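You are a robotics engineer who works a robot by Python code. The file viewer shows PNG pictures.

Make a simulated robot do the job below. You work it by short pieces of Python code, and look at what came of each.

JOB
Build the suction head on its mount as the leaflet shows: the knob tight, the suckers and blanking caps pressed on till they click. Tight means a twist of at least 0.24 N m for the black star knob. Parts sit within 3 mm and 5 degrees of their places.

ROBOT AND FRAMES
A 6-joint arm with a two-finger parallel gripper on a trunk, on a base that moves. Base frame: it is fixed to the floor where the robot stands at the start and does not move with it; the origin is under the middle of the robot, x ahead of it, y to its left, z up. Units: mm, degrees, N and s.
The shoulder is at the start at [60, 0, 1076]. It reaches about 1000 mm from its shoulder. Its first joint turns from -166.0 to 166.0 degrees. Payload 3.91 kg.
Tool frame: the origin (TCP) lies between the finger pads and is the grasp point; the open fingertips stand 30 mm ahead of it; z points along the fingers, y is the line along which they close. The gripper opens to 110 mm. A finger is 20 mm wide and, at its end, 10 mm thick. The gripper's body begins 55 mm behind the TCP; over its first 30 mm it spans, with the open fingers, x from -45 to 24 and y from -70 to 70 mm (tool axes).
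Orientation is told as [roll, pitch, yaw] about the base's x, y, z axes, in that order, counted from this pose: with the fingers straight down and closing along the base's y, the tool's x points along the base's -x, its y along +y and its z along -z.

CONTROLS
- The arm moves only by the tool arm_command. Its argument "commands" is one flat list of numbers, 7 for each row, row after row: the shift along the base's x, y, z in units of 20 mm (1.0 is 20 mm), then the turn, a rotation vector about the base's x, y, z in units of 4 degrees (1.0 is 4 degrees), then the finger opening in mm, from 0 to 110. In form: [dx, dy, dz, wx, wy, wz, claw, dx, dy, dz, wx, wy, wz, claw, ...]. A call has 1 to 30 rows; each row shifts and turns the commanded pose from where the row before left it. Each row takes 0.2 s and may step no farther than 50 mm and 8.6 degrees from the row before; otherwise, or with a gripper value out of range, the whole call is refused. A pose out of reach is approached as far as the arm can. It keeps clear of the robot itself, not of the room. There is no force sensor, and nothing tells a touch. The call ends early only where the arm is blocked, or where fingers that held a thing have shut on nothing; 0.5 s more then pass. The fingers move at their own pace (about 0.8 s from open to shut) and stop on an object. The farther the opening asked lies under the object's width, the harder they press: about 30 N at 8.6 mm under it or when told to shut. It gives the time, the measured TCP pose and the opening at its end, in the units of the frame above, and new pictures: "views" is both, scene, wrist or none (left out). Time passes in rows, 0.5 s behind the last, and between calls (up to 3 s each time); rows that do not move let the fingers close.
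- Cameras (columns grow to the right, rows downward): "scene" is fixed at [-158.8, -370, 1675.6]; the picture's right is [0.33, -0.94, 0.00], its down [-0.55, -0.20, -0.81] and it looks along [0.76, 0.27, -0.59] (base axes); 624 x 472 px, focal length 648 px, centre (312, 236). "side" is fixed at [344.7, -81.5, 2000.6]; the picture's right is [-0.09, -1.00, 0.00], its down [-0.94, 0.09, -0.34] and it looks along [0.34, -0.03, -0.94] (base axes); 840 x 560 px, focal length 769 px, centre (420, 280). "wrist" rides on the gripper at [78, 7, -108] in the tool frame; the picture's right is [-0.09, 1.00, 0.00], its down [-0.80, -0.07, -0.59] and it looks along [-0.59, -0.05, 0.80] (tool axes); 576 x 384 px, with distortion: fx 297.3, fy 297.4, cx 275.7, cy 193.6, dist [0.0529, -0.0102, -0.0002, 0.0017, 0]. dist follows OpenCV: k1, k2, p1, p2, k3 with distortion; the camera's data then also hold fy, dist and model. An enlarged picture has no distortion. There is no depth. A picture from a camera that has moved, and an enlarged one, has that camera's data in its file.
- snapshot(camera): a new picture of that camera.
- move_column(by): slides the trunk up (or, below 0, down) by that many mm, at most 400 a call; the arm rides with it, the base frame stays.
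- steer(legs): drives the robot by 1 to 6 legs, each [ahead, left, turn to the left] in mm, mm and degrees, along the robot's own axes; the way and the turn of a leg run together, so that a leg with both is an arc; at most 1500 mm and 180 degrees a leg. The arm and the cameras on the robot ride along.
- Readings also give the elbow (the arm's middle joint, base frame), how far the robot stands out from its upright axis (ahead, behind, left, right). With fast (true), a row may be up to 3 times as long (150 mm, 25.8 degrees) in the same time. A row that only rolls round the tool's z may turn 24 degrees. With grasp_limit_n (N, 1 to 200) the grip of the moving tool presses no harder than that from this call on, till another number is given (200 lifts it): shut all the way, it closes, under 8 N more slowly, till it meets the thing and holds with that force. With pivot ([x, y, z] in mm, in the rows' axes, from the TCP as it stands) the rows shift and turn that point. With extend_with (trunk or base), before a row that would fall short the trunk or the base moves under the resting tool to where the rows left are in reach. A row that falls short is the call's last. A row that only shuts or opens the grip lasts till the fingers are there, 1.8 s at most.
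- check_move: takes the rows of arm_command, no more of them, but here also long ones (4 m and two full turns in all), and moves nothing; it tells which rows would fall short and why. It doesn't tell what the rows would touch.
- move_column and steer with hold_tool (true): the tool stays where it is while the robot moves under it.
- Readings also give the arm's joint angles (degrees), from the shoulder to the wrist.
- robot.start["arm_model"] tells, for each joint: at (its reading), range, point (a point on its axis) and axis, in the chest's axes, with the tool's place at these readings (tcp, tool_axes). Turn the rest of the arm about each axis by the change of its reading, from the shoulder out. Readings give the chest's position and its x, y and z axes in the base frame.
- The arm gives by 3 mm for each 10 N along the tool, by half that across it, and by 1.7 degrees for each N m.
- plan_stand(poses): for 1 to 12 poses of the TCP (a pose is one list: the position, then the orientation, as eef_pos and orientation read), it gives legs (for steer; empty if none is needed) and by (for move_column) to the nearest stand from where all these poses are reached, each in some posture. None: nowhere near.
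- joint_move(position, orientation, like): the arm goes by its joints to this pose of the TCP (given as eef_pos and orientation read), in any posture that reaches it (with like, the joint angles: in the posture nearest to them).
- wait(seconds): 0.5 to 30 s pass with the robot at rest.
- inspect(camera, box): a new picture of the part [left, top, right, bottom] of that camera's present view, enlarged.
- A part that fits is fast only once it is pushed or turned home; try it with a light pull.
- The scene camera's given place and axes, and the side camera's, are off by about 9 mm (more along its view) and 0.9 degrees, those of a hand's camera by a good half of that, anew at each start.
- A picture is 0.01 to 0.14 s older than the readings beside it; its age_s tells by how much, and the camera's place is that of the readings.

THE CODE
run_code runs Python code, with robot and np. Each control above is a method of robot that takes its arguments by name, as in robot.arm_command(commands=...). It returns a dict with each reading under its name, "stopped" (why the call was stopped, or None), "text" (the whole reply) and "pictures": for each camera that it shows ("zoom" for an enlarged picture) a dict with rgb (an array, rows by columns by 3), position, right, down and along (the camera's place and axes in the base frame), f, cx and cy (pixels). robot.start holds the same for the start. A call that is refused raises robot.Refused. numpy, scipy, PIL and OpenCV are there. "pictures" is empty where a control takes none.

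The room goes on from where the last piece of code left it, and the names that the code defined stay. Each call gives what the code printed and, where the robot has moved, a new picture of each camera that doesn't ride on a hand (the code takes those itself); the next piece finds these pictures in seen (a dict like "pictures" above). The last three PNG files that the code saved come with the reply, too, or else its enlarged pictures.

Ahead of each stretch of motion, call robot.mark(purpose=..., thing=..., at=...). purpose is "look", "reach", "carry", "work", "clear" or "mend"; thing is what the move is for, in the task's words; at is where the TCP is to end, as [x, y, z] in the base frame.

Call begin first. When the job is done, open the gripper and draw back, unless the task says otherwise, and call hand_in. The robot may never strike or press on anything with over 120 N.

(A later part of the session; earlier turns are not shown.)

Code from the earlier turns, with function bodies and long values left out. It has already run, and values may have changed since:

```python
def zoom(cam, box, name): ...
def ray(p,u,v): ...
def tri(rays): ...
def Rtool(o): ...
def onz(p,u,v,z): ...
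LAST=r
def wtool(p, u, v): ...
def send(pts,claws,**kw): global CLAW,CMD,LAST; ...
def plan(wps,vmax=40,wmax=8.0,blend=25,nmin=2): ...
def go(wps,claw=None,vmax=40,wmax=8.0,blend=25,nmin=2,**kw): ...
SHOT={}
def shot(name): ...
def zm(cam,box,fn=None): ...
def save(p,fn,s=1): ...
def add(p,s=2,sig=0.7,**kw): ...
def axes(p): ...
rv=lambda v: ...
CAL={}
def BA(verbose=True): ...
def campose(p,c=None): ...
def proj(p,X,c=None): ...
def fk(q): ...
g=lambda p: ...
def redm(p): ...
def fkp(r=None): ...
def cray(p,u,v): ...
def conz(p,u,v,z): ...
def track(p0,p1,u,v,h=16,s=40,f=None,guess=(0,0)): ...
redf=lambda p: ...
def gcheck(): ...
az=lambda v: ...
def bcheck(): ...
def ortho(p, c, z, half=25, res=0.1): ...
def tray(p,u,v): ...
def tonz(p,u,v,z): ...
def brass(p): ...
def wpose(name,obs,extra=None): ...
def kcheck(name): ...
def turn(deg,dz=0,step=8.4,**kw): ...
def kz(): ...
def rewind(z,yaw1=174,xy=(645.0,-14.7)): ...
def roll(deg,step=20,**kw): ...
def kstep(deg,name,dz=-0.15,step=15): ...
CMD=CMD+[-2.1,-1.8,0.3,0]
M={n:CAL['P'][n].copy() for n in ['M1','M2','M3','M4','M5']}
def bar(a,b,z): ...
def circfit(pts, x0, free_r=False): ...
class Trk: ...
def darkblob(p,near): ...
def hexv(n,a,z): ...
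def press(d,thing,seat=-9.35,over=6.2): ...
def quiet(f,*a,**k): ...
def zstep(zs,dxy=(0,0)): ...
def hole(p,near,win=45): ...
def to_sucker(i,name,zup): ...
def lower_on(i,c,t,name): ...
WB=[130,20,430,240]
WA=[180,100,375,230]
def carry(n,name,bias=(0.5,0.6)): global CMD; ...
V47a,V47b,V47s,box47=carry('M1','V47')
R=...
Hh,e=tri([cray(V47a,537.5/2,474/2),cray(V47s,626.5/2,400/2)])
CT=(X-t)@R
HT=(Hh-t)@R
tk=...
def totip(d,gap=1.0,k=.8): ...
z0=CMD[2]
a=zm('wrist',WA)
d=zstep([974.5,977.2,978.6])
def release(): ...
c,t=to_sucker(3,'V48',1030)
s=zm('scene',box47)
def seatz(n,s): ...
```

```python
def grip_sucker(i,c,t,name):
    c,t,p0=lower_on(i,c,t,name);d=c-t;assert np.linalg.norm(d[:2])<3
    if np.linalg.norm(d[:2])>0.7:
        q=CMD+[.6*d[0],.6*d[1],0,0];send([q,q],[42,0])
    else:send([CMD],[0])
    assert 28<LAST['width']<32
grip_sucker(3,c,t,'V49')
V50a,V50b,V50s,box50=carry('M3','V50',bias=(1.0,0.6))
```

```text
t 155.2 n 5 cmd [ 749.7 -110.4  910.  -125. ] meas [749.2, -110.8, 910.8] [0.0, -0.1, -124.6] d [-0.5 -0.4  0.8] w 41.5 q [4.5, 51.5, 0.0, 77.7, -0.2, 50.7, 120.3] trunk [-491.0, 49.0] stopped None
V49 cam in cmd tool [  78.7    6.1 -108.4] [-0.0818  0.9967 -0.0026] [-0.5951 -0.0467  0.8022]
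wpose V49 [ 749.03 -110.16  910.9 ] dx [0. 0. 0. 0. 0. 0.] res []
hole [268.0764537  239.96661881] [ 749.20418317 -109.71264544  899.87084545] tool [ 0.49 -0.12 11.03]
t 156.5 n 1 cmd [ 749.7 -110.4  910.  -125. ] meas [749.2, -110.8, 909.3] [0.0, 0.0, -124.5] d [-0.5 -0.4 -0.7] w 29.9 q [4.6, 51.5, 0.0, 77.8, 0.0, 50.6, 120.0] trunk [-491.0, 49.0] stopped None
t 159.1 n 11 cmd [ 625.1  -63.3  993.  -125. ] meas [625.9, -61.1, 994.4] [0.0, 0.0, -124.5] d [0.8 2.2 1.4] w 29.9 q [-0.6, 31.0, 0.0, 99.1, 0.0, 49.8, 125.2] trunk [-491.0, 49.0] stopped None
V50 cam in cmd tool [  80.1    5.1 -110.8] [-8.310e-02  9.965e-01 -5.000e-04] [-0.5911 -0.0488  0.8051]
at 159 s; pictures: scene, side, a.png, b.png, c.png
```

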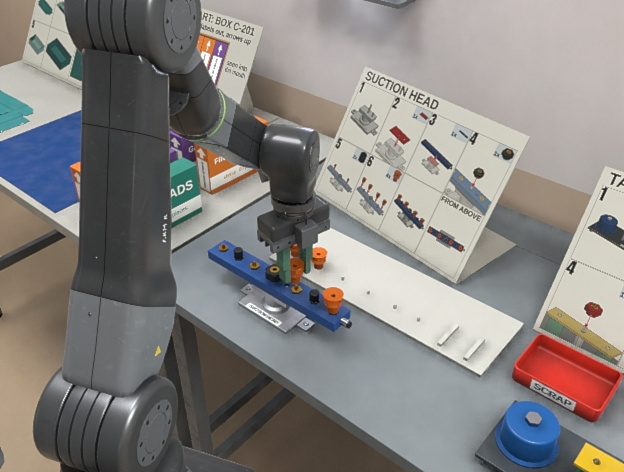

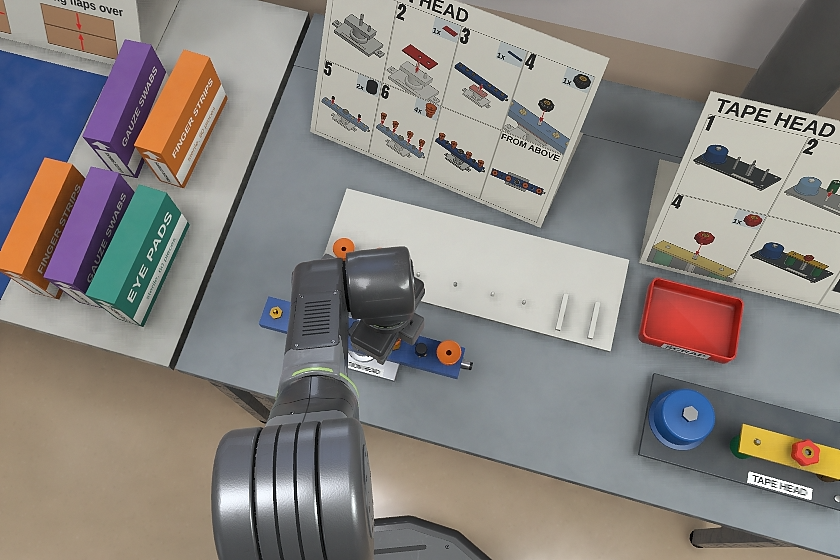

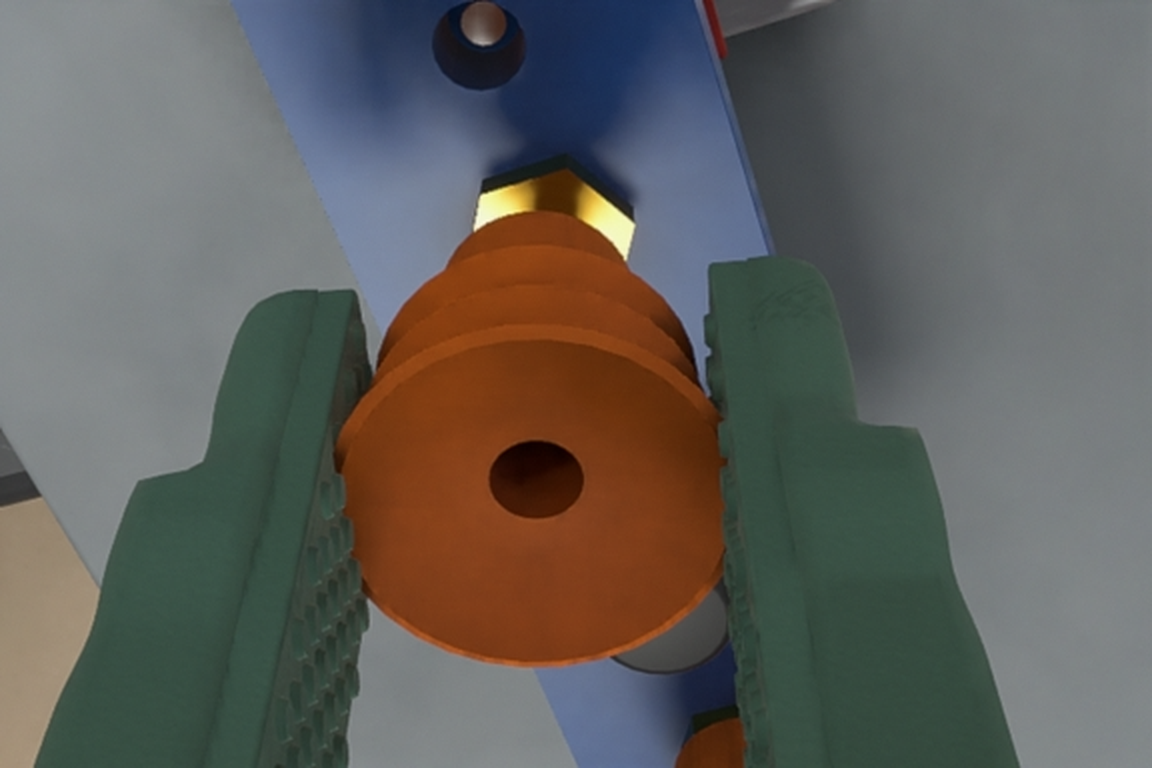

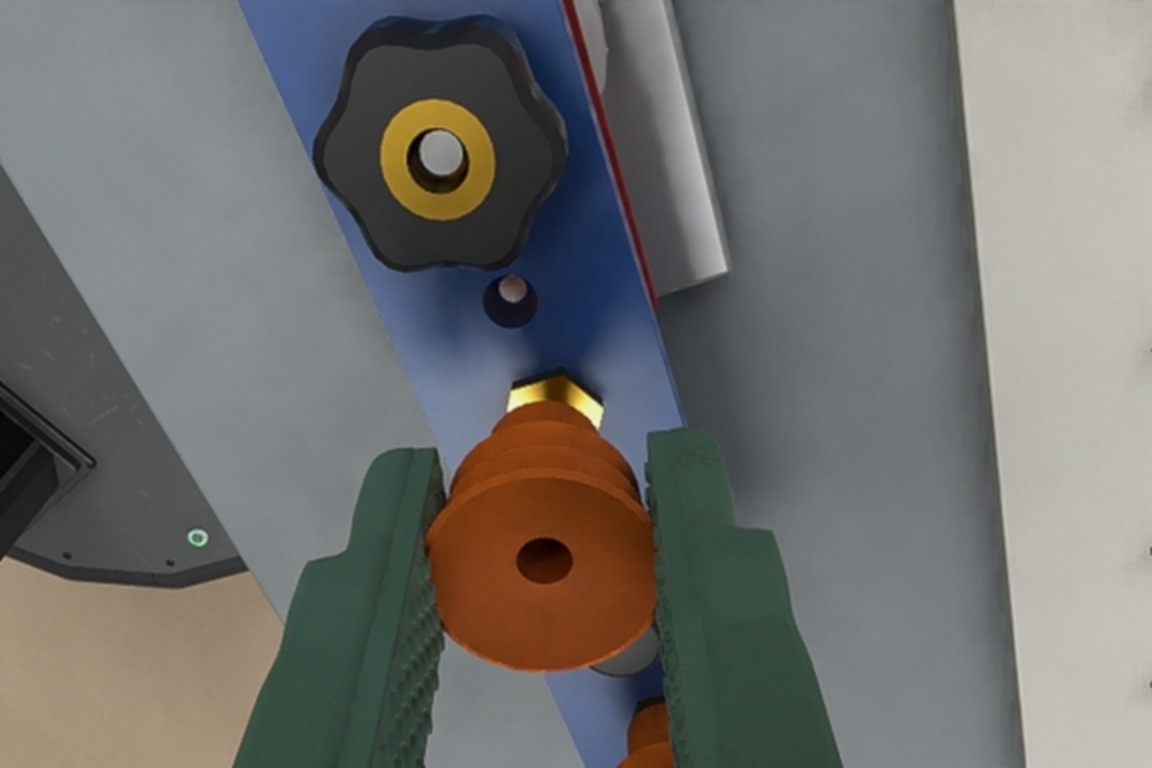

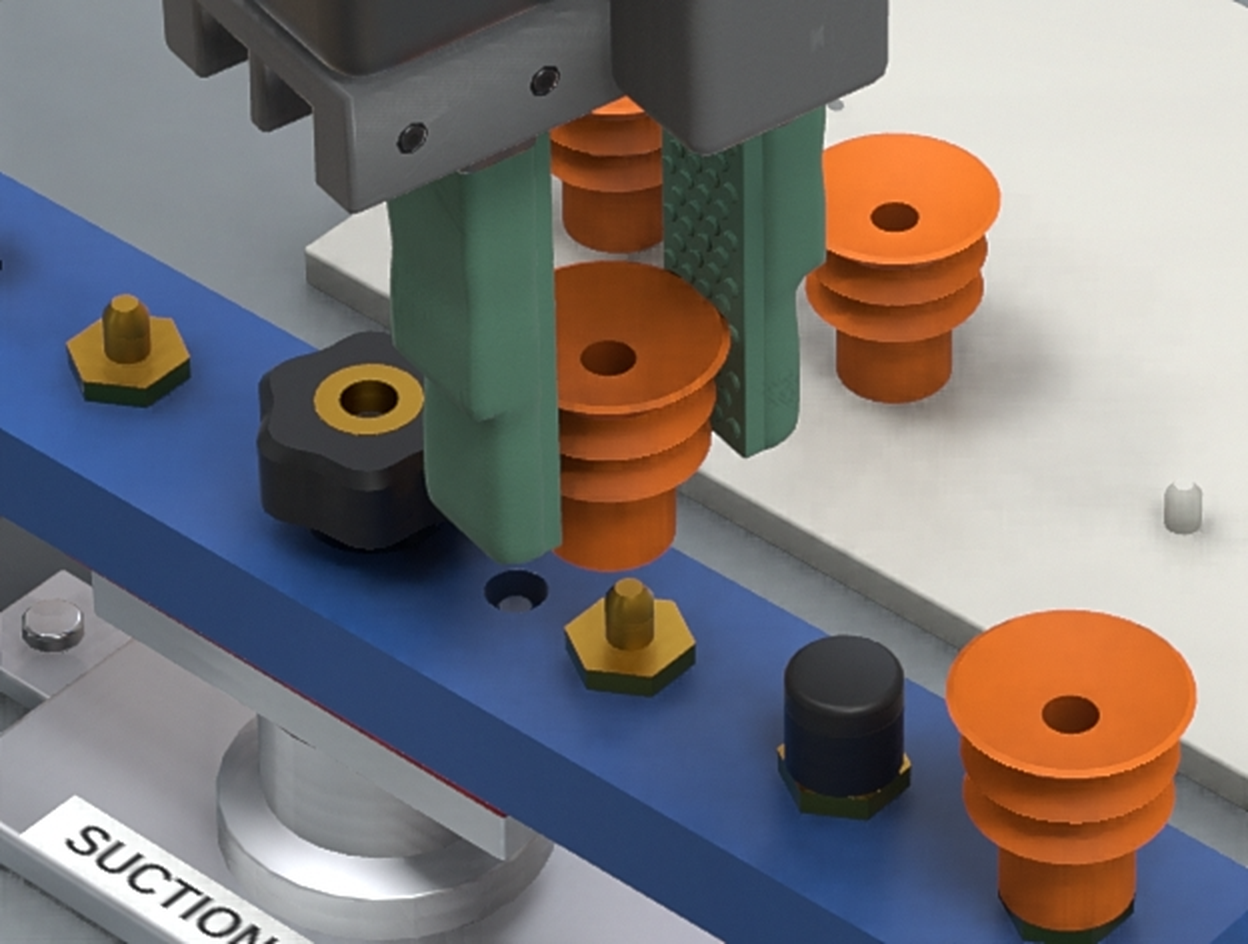

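```python
KN=np.r_[CAL['P']['stud_top'][:2],951.5]
t,R=wpose('V50',[(V50a,hexv('M3',39.3,931),565/2,153/2),(V50a,hexv('M3',39.3,934.9),566/2,169/2),(V50a,hexv('M3',99.3,934.9),479/2,194/2),(V50a,hexv('M3',-20.7,934.9),635/2,224/2),(V50b,KN,438/2,159.5/2),(V50a,bar(-28,0,931),479/2,45/2)])
def held(a,s,hw,hs,stem,n):
    t,R=CAL['T'][a['shot']]
    Hh,e=tri([cray(a,hw[0]/2,hw[1]/2),cray(s,hs[0]/2,hs[1]/2)]);print('hole',Hh.round(2),np.round(e,2),((Hh-t)@R).round(2))
    X=circfit([(p,u/2,v/2,0,9.2) for p,u,v in stem],Hh-[0,0,31.2]);print('tilt',(Hh-X).round(2))
    X[2]=Hh[2]-31.2;d=X-M[n];print('d',d.round(2),'tcp-cmd',(t-CMD[:3]).round(2))
    return (Hh-t)@R,(X-t)@R,d
HT,CT,d=held(V50a,V50s,(536.5,479.5),(608,357.5),[(V50a,537,211),(V50a,448,265),(V50a,624,261),(V50s,612,571),(V50s,675,533),(V50s,555,551)],'M3')
tk=Trk(V50b,WB,[KN,hexv('M3',39.3,934.9),CAL['P']['pin_top']],V50s,box50,[(HT,18)],CT,M['M3'])
def totip(d,gap=1.0,mean=np.array([-0.7,-0.4])):
    assert np.linalg.norm(d[:2])<5 and d[2]>2.5
    e=(CAL['T'][list(SHOT)[-1]][0]-CMD[:3])[:2];m=-d[:2]+0.7*(e-mean)
    send([CMD+[m[0],m[1],z*(d[2]-gap),0] for z in (-.4,-.75,-1)],[0]*3)
    return tk()
d=totip(d);save(tk.ls,'a.png')
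```

```text
wpose V50 [625.32 -61.92 994.08] dx [ 0.04 -0.54 -0.79  0.01 -0.01  0.03] res [ 1.  -0.3  0.1 -0.7  1.2  0.8 -1.5 -0.4 -0.3  1.5 -0.6 -0.3]
hole [626.04 -60.84 984.16] [0.02 0.02] [ 1.29 -0.02  9.92]
circfit [625.85 -60.6  952.84] [ 0.03  0.16 -0.04  0.01  0.11 -0.1 ]
tilt [ 0.19 -0.24 31.32]
d [1.75 3.33 8.69] tcp-cmd [0.21 1.41 1.08]
t 160.0 n 3 cmd [ 624.   -65.4  985.3 -125. ] meas [623.6, -64.9, 985.9] [0.0, 0.0, -124.7] d [-0.4  0.5  0.6] w 29.9 q [-0.1, 31.7, 0.0, 99.7, 0.0, 48.5, 124.7] trunk [-491.0, 49.0] stopped None
V50_1 cam in cmd tool [  78.3    6.1 -110.3] [-8.260e-02  9.966e-01 -1.000e-04] [-0.5931 -0.0491  0.8036]
wpose V50_1 [623.37 -65.23 986.89] dx [0. 0. 0. 0. 0. 0.] res []
wpose V50_1 [623.12 -65.62 986.02] dx [-0.25 -0.39 -0.87  0.01  0.    0.01] res [-0.5 -0.3 -1.  -0.3]
used 1 1 PART-TARGET [-0.51 -0.4   0.63] tcp-cmd [-0.88 -0.22  0.71]
at 160 s; pictures: scene, side, a.png
```

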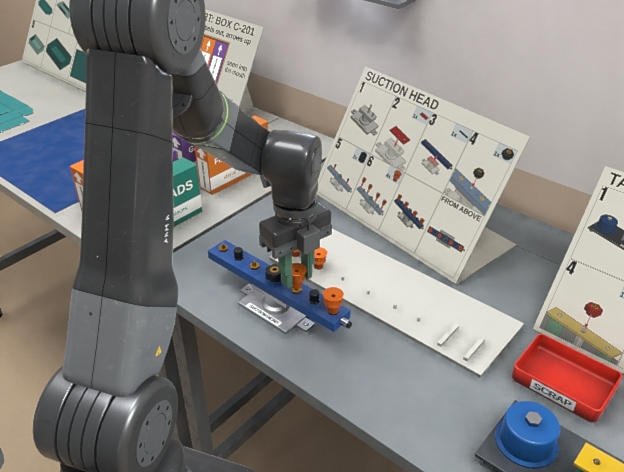

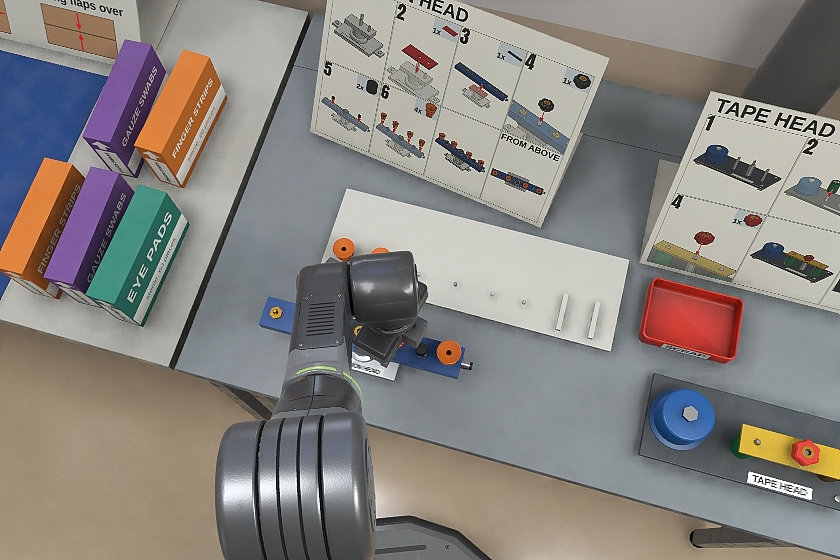

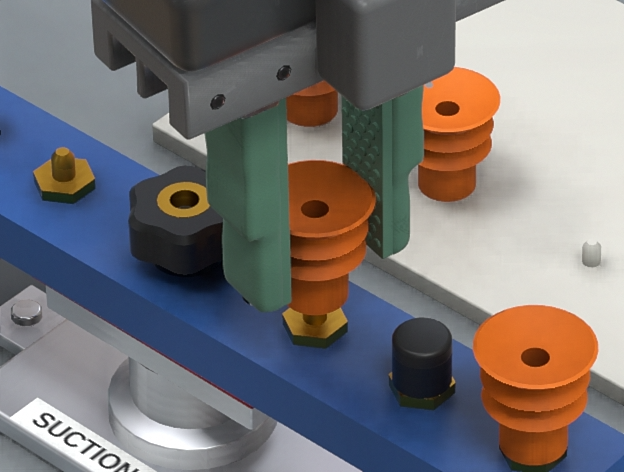

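```python
def press_s(d,n):
    t=CAL['T'][list(SHOT)[-1]][0];zs=t[2]-(d[2]+9.35);z0=CMD[2]
    robot.mark(purpose='work',thing='sucker',at=[float(t[0]-d[0]),float(t[1]-d[1]),float(zs)])
    d=zstep([z0+(zs-z0)*f for f in (.05,.25,.5,.8,1)],-.7*d[:2]);seatz(n,tk.ls)
    assert d[2]<-5 and np.linalg.norm(d[:2])<1.2
    d=zstep([zs-2.8,zs-5.5,zs-7.5]);seatz(n,tk.ls)
    assert d[2]<-8.9
    zs=CAL['T'][list(SHOT)[-1]][0][2]
    d=zstep([zs-3.2,zs-.6,zs+0.6]);seatz(n,tk.ls);save(tk.ls,'a.png')
    return d
d=press_s(d,'M3')
```

```text
t 161.3 cmd z 976.04 part [ 0.19  0.2  -9.16] tcp-cmd [-0.79  0.22  0.19] [0.4, 0.1, -124.8] w 29.9 None
M3 hole z 966.31 side off 0.26
t 161.9 cmd z 968.54 part [ 0.14  0.25 -9.22] tcp-cmd [-0.79  0.28  7.63] [0.3, 0.0, -124.7] w 29.9 None
M3 hole z 966.26 side off 0.18
t 162.7 cmd z 976.77 part [ 0.15  0.23 -9.19] tcp-cmd [-0.73  0.29 -0.57] [0.3, -0.1, -124.6] w 29.9 None
M3 hole z 966.3 side off 0.15
at 163 s; pictures: scene, side, a.png
```

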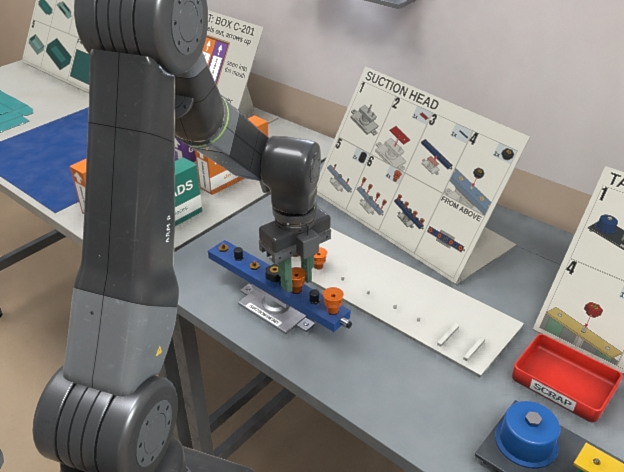

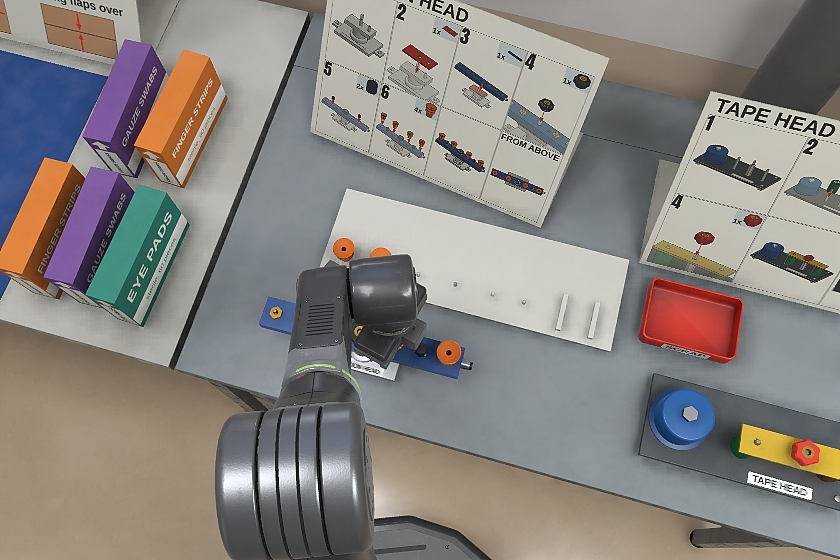

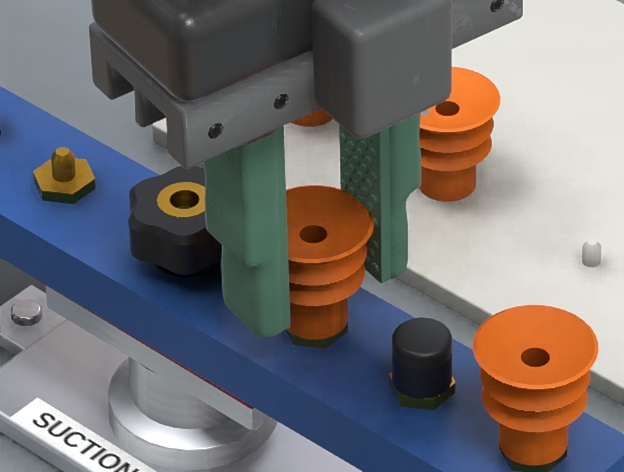

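```python
release()
c,t=to_sucker(2,'V51',1030)
s=zm('scene',box50);seatz('M3',s);seatz('M1',s)
assert np.linalg.norm((c-t)[:2])<4
grip_sucker(2,c,t,'V52')
V53a,V53b,V53s,box53=carry('M4','V53',bias=(0.3,-0.4))
```

```text
t 163.3 n 2 cmd [ 624.4  -65.1  975.3 -125. ] meas [624.1, -65.8, 977.5] [0.1, 0.3, -124.5] d [-0.3 -0.7  2.2] w 46.1 q [-0.1, 33.0, 0.0, 99.9, 0.2, 46.9, 124.5] trunk [-491.0, 49.0] stopped None
t 165.7 n 10 cmd [ 771.2  -53.6  942.  -125. ] meas [772.7, -54.5, 943.3] [0.0, 0.3, -124.5] d [ 1.5 -0.9  1.3] w 46.1 q [-1.2, 49.8, 0.0, 74.1, 0.3, 56.0, 125.5] trunk [-491.0, 49.0] stopped None
V51 cam in cmd tool [  78.4    8.  -109.7] [-0.0798  0.9968  0.0025] [-0.5899 -0.0492  0.806 ]
wpose V51 [771.74 -53.8  943.47] dx [0. 0. 0. 0. 0. 0.] res []
hole [268.71857411 239.66322702] [770.86263226 -53.84309437 899.30147279] tool [-0.72 -0.62 44.16]
M3 hole z 966.22 side off 0.08
M1 hole z 966.14 side off 0.13
t 166.9 n 5 cmd [ 770.6  -53.7  910.  -125. ] meas [769.4, -53.6, 910.8] [0.1, 0.0, -124.6] d [-1.2  0.1  0.8] w 41.9 q [-1.3, 52.5, 0.0, 75.3, -0.1, 52.0, 125.9] trunk [-491.0, 49.0] stopped None
V52 cam in cmd tool [  77.5    6.5 -109.3] [-0.0812  0.9966 -0.0018] [-0.5919 -0.0468  0.8047]
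wpose V52 [769.38 -53.77 911.41] dx [0. 0. 0. 0. 0. 0.] res []
hole [274.39891697 238.03646209] [770.42771935 -53.91248487 899.90147279] tool [ 0.47  0.94 11.51]
t 168.0 n 2 cmd [ 771.2  -53.7  910.  -125. ] meas [771.2, -54.1, 911.2] [0.0, 0.0, -124.6] d [ 0.  -0.4  1.2] w 30.0 q [-1.2, 52.7, 0.0, 75.1, -0.1, 52.2, 125.8] trunk [-491.0, 49.0] stopped None
t 170.7 n 11 cmd [ 659.7   29.2  993.  -125. ] meas [660.1, 27.9, 992.7] [0.0, 0.0, -124.6] d [ 0.4 -1.3 -0.3] w 30.0 q [-11.9, 34.2, 0.0, 93.8, -0.1, 51.9, 136.4] trunk [-491.0, 49.0] stopped None
V53 cam in cmd tool [  77.4    7.2 -106.9] [-0.0802  0.9968 -0.0012] [-0.5925 -0.0467  0.8041]
at 171 s; pictures: scene, side, a.png, b.png, c.png
```

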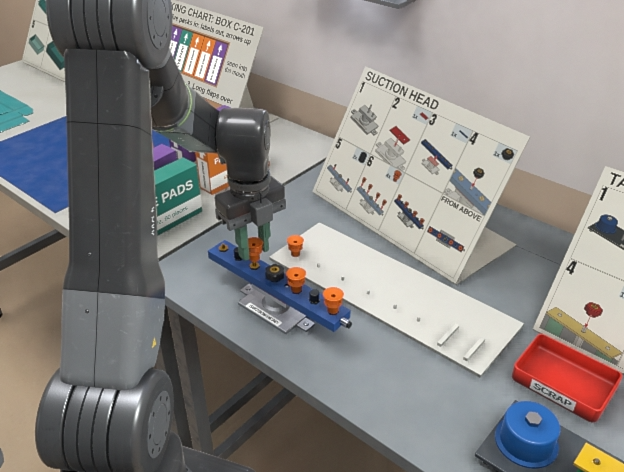

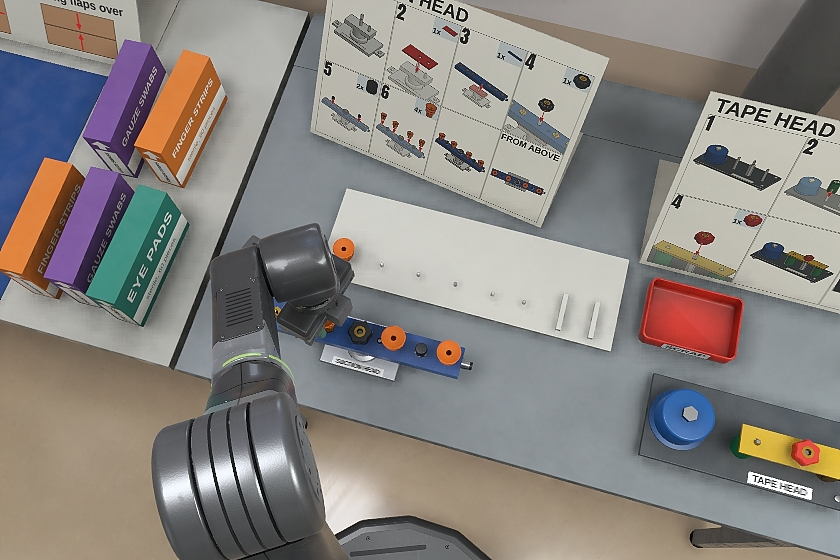

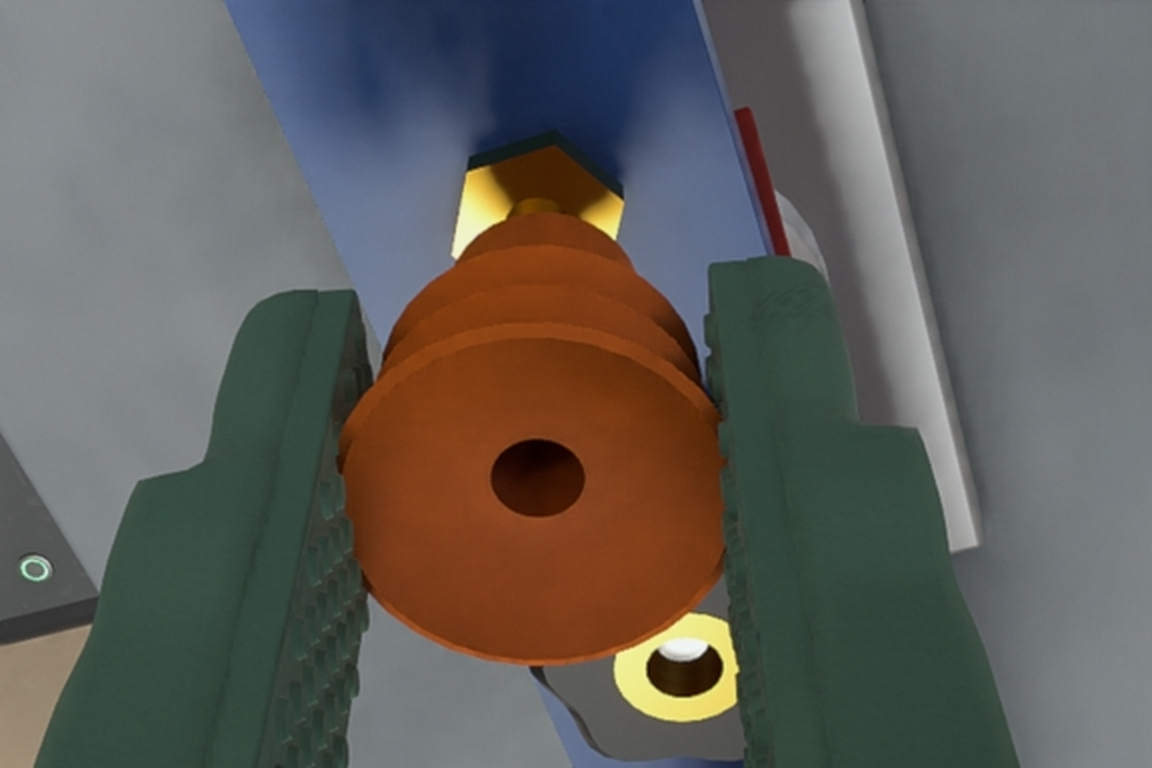

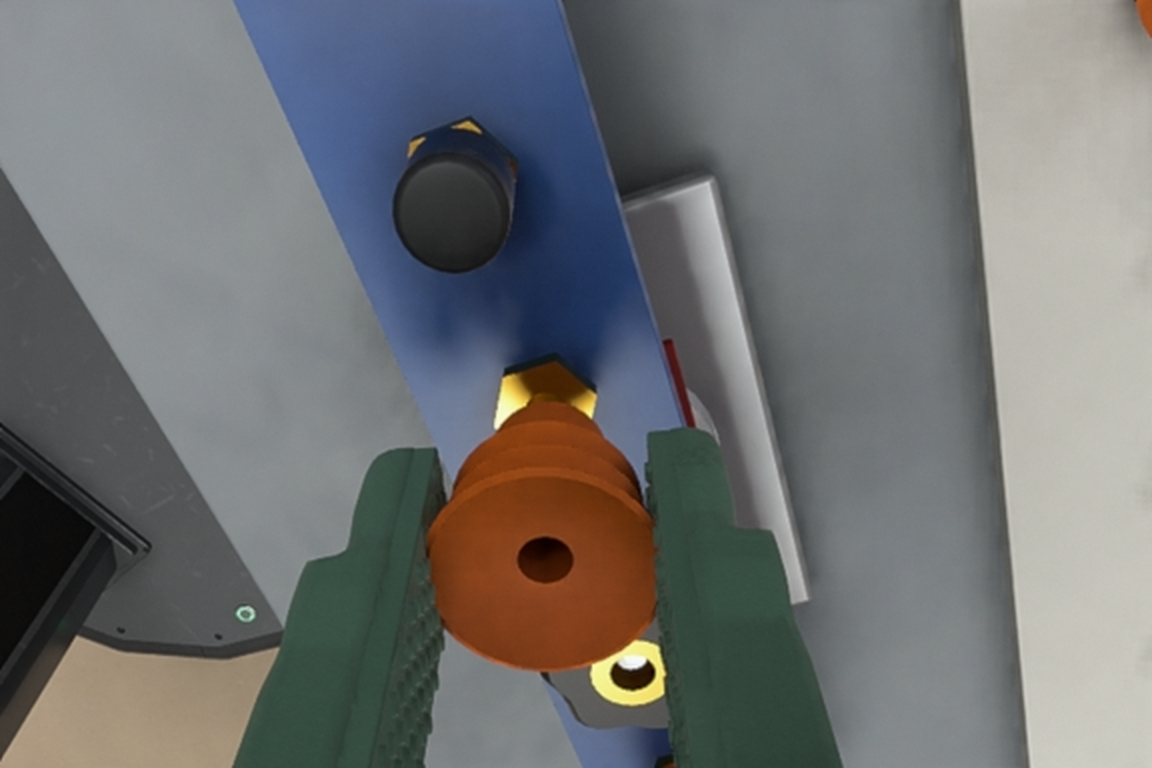

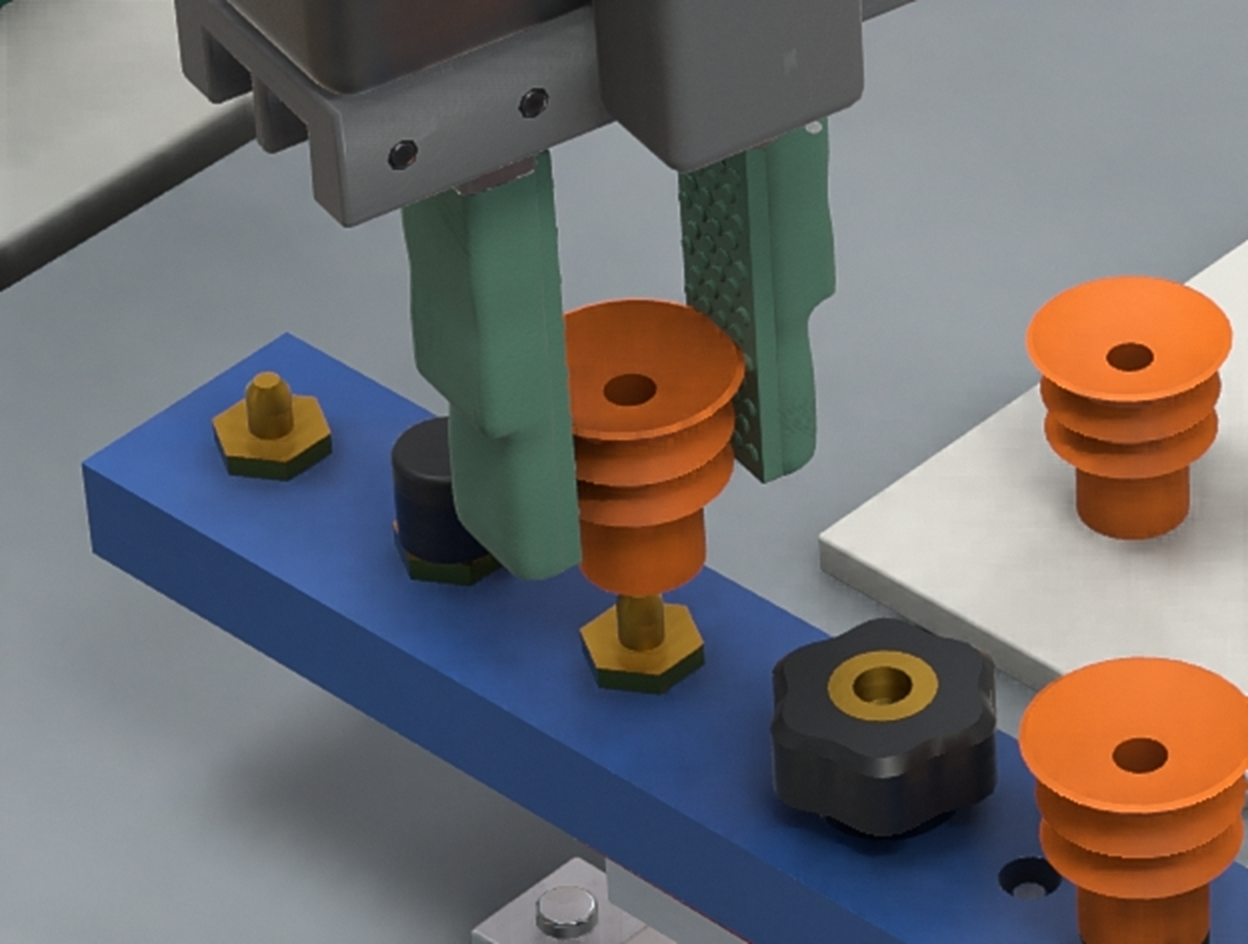

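```python
t,R=wpose('V53',[(V53a,hexv('M4',39.3,931),553/2,129/2),(V53a,hexv('M4',39.3,934.9),554/2,145/2),(V53a,hexv('M4',99.3,934.9),466/2,171/2),(V53a,hexv('M4',-20.7,934.9),624/2,201/2),(V53a,KN,684.5/2,667/2),(V53b,np.r_[M['M5'][:2],950.6],453/2,212/2)])
HT,CT,d=held(V53a,V53s,(538,478),(630,389.5),[(V53a,542,211),(V53a,456,262),(V53a,631,262),(V53s,645,597),(V53s,706,558),(V53s,583,565)],'M4')
tk=Trk(V53b,WB,[hexv('M4',39.3,934.9),hexv('M5',39.3,934.9),hexv('M5',99.3,934.9),np.r_[M['M5'][:2]+8*np.array([-.57,-.82]),950.6]],V53s,box53,[(HT,18)],CT,M['M4'])
d=totip(d,mean=np.array([-0.7,-0.3]));save(tk.ls,'a.png')
```

```text
wpose V53 [659.61  28.51 993.11] dx [-0.22  0.27  0.3   0.   -0.02  0.02] res [ 1.1 -0.5  0.1 -1.1  1.1  0.  -1.4 -0.6 -0.1  1.1 -1.5  2.6]
hole [659.91  28.85 981.75] [0.02 0.02] [ 0.44  0.05 11.36]
circfit [660.11  28.69 950.  ] [ 0.02  0.29 -0.07 -0.03  0.13 -0.22]
tilt [-0.21  0.16 31.75]
d [ 0.72 -0.93  6.25] tcp-cmd [-0.09 -0.71  0.11]
t 171.7 n 3 cmd [ 659.4   29.9  987.7 -125. ] meas [659.6, 29.5, 988.3] [0.0, -0.1, -124.6] d [ 0.2 -0.4  0.6] w 30.0 q [-12.0, 34.6, 0.0, 94.1, -0.1, 51.3, 136.6] trunk [-491.0, 49.0] stopped None
V53_1 cam in cmd tool [  78.3    6.5 -110.1] [-8.170e-02  9.966e-01 -8.000e-04] [-0.5937 -0.048   0.8033]
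wpose V53_1 [659.13  29.38 988.97] dx [0. 0. 0. 0. 0. 0.] res []
wpose V53_1 [658.92  29.44 989.03] dx [-0.21  0.06  0.06  0.    0.    0.01] res [ 0.4  0.2 -0.6 -0.  -0.3 -0.1  0.5  0.   0.  -0.1]
used 4 1 PART-TARGET [-0.04 -0.06  2.18] tcp-cmd [-0.49 -0.43  1.29]
at 172 s; pictures: scene, side, a.png
```

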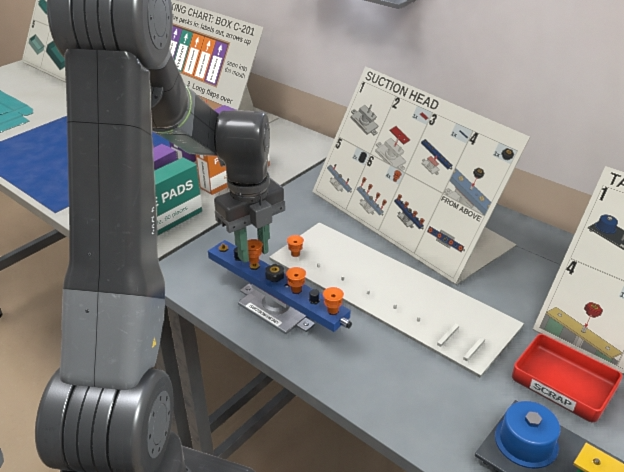

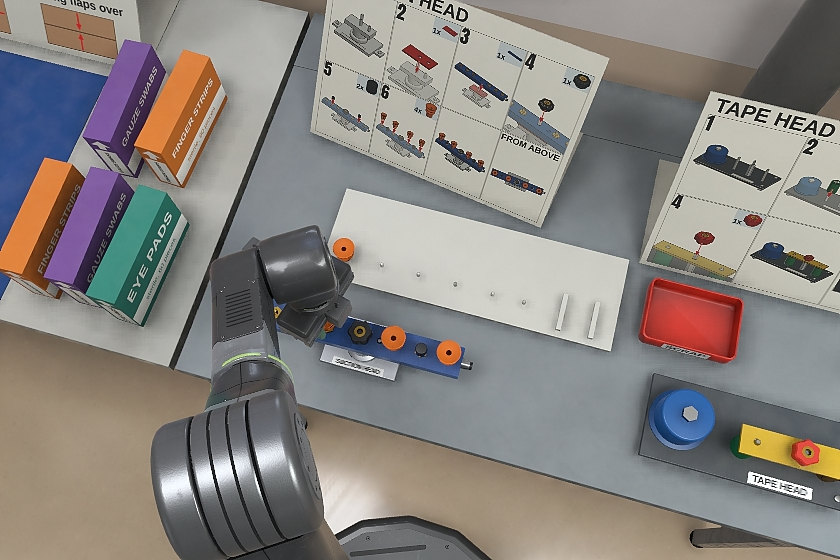

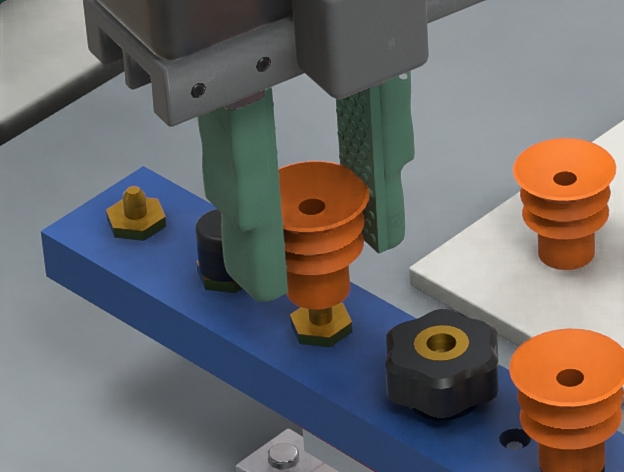

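```python
d=press_s(d,'M4')
```

```text
t 173.0 cmd z 977.51 part [-0.08  0.22 -7.76] tcp-cmd [-0.54 -0.21  1.59] [0.0, -0.1, -124.6] w 30.0 None
M4 hole z 967.65 side off 0.41
t 173.8 cmd z 970.01 part [ 0.15 -0.18 -9.11] tcp-cmd [-0.36 -0.67  7.74] [0.0, 0.0, -124.6] w 30.0 None
M4 hole z 966.38 side off 0.15
t 174.7 cmd z 978.35 part [ 0.08 -0.17 -8.95] tcp-cmd [-0.42 -0.64 -0.45] [0.0, 0.0, -124.6] w 30.0 None
M4 hole z 966.41 side off 0.12
at 175 s; pictures: scene, side, a.png
```

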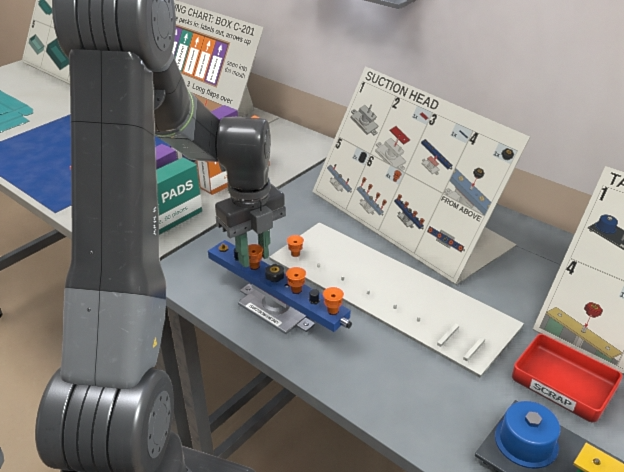

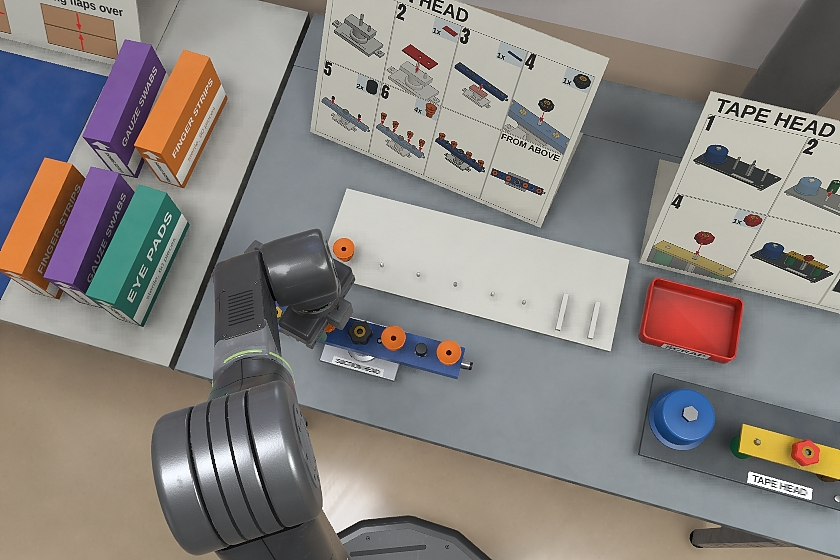

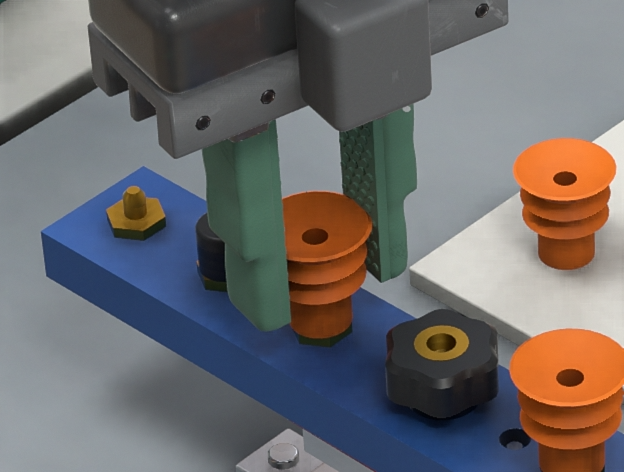

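```python
release()
c,t=to_sucker(1,'V54',1030)
s=zm('scene',box53);seatz('M4',s);seatz('M3',s)
assert np.linalg.norm((c-t)[:2])<4
grip_sucker(1,c,t,'V55')
V56a,V56b,V56s,box56=carry('M6','V56',bias=(0.0,-0.1))
```

```text
t 175.5 n 2 cmd [ 659.4   29.9  976.9 -125. ] meas [660.4, 30.1, 977.9] [0.0, -0.1, -124.6] d [1.  0.2 1. ] w 45.7 q [-12.0, 35.7, 0.0, 94.5, 0.1, 49.8, 136.5] trunk [-491.0, 49.0] stopped None
t 177.8 n 9 cmd [ 792.8    2.3  942.  -125. ] meas [792.8, 1.1, 944.4] [-0.1, -0.1, -124.6] d [ 0.  -1.2  2.4] w 45.7 q [-6.6, 51.5, 0.0, 70.2, 0.1, 58.3, 131.0] trunk [-491.0, 49.0] stopped None
V54 cam in cmd tool [  77.6    6.9 -109.9] [-0.0808  0.9967  0.004 ] [-0.5953 -0.0515  0.8019]
wpose V54 [791.87   1.58 944.86] dx [0. 0. 0. 0. 0. 0.] res []
hole [273.41922006 229.3542247 ] [792.43542216   1.9512174  899.27421582] tool [ 0.73  0.43 45.58]
M4 hole z 966.33 side off 0.14
M3 hole z 966.2 side off 0.09
t 179.1 n 5 cmd [ 793.2    2.5  910.  -125. ] meas [792.7, 2.0, 911.0] [-0.1, -0.1, -124.6] d [-0.5 -0.5  1. ] w 41.8 q [-6.6, 54.5, 0.0, 70.7, 0.1, 54.9, 131.0] trunk [-491.0, 49.0] stopped None
V55 cam in cmd tool [  77.7    6.9 -110.7] [-0.0824  0.9966  0.0038] [-0.5942 -0.0521  0.8026]
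wpose V55 [792.27   1.95 912.17] dx [0. 0. 0. 0. 0. 0.] res []
hole [269.25636364 236.81490909] [792.40513998   2.14847543 899.87421582] tool [ 0.27  0.04 12.29]
t 180.4 n 1 cmd [ 793.2    2.5  910.  -125. ] meas [792.7, 2.0, 912.3] [0.0, 0.2, -124.7] d [-0.5 -0.5  2.3] w 30.0 q [-6.5, 54.3, 0.0, 71.1, 0.2, 54.4, 130.9] trunk [-491.0, 49.0] stopped None
t 183.1 n 11 cmd [ 687.8  104.4  993.  -125. ] meas [684.5, 105.3, 993.3] [0.0, 0.2, -124.7] d [-3.3  0.9  0.3] w 30.0 q [-19.8, 37.5, 0.0, 87.5, 0.1, 54.8, 144.2] trunk [-491.0, 49.0] stopped None
V56 cam in cmd tool [  76.4    5.  -109.2] [-8.320e-02  9.965e-01 -5.000e-04] [-0.5895 -0.0488  0.8062]
at 183 s; pictures: scene, side, a.png, b.png, c.png
```

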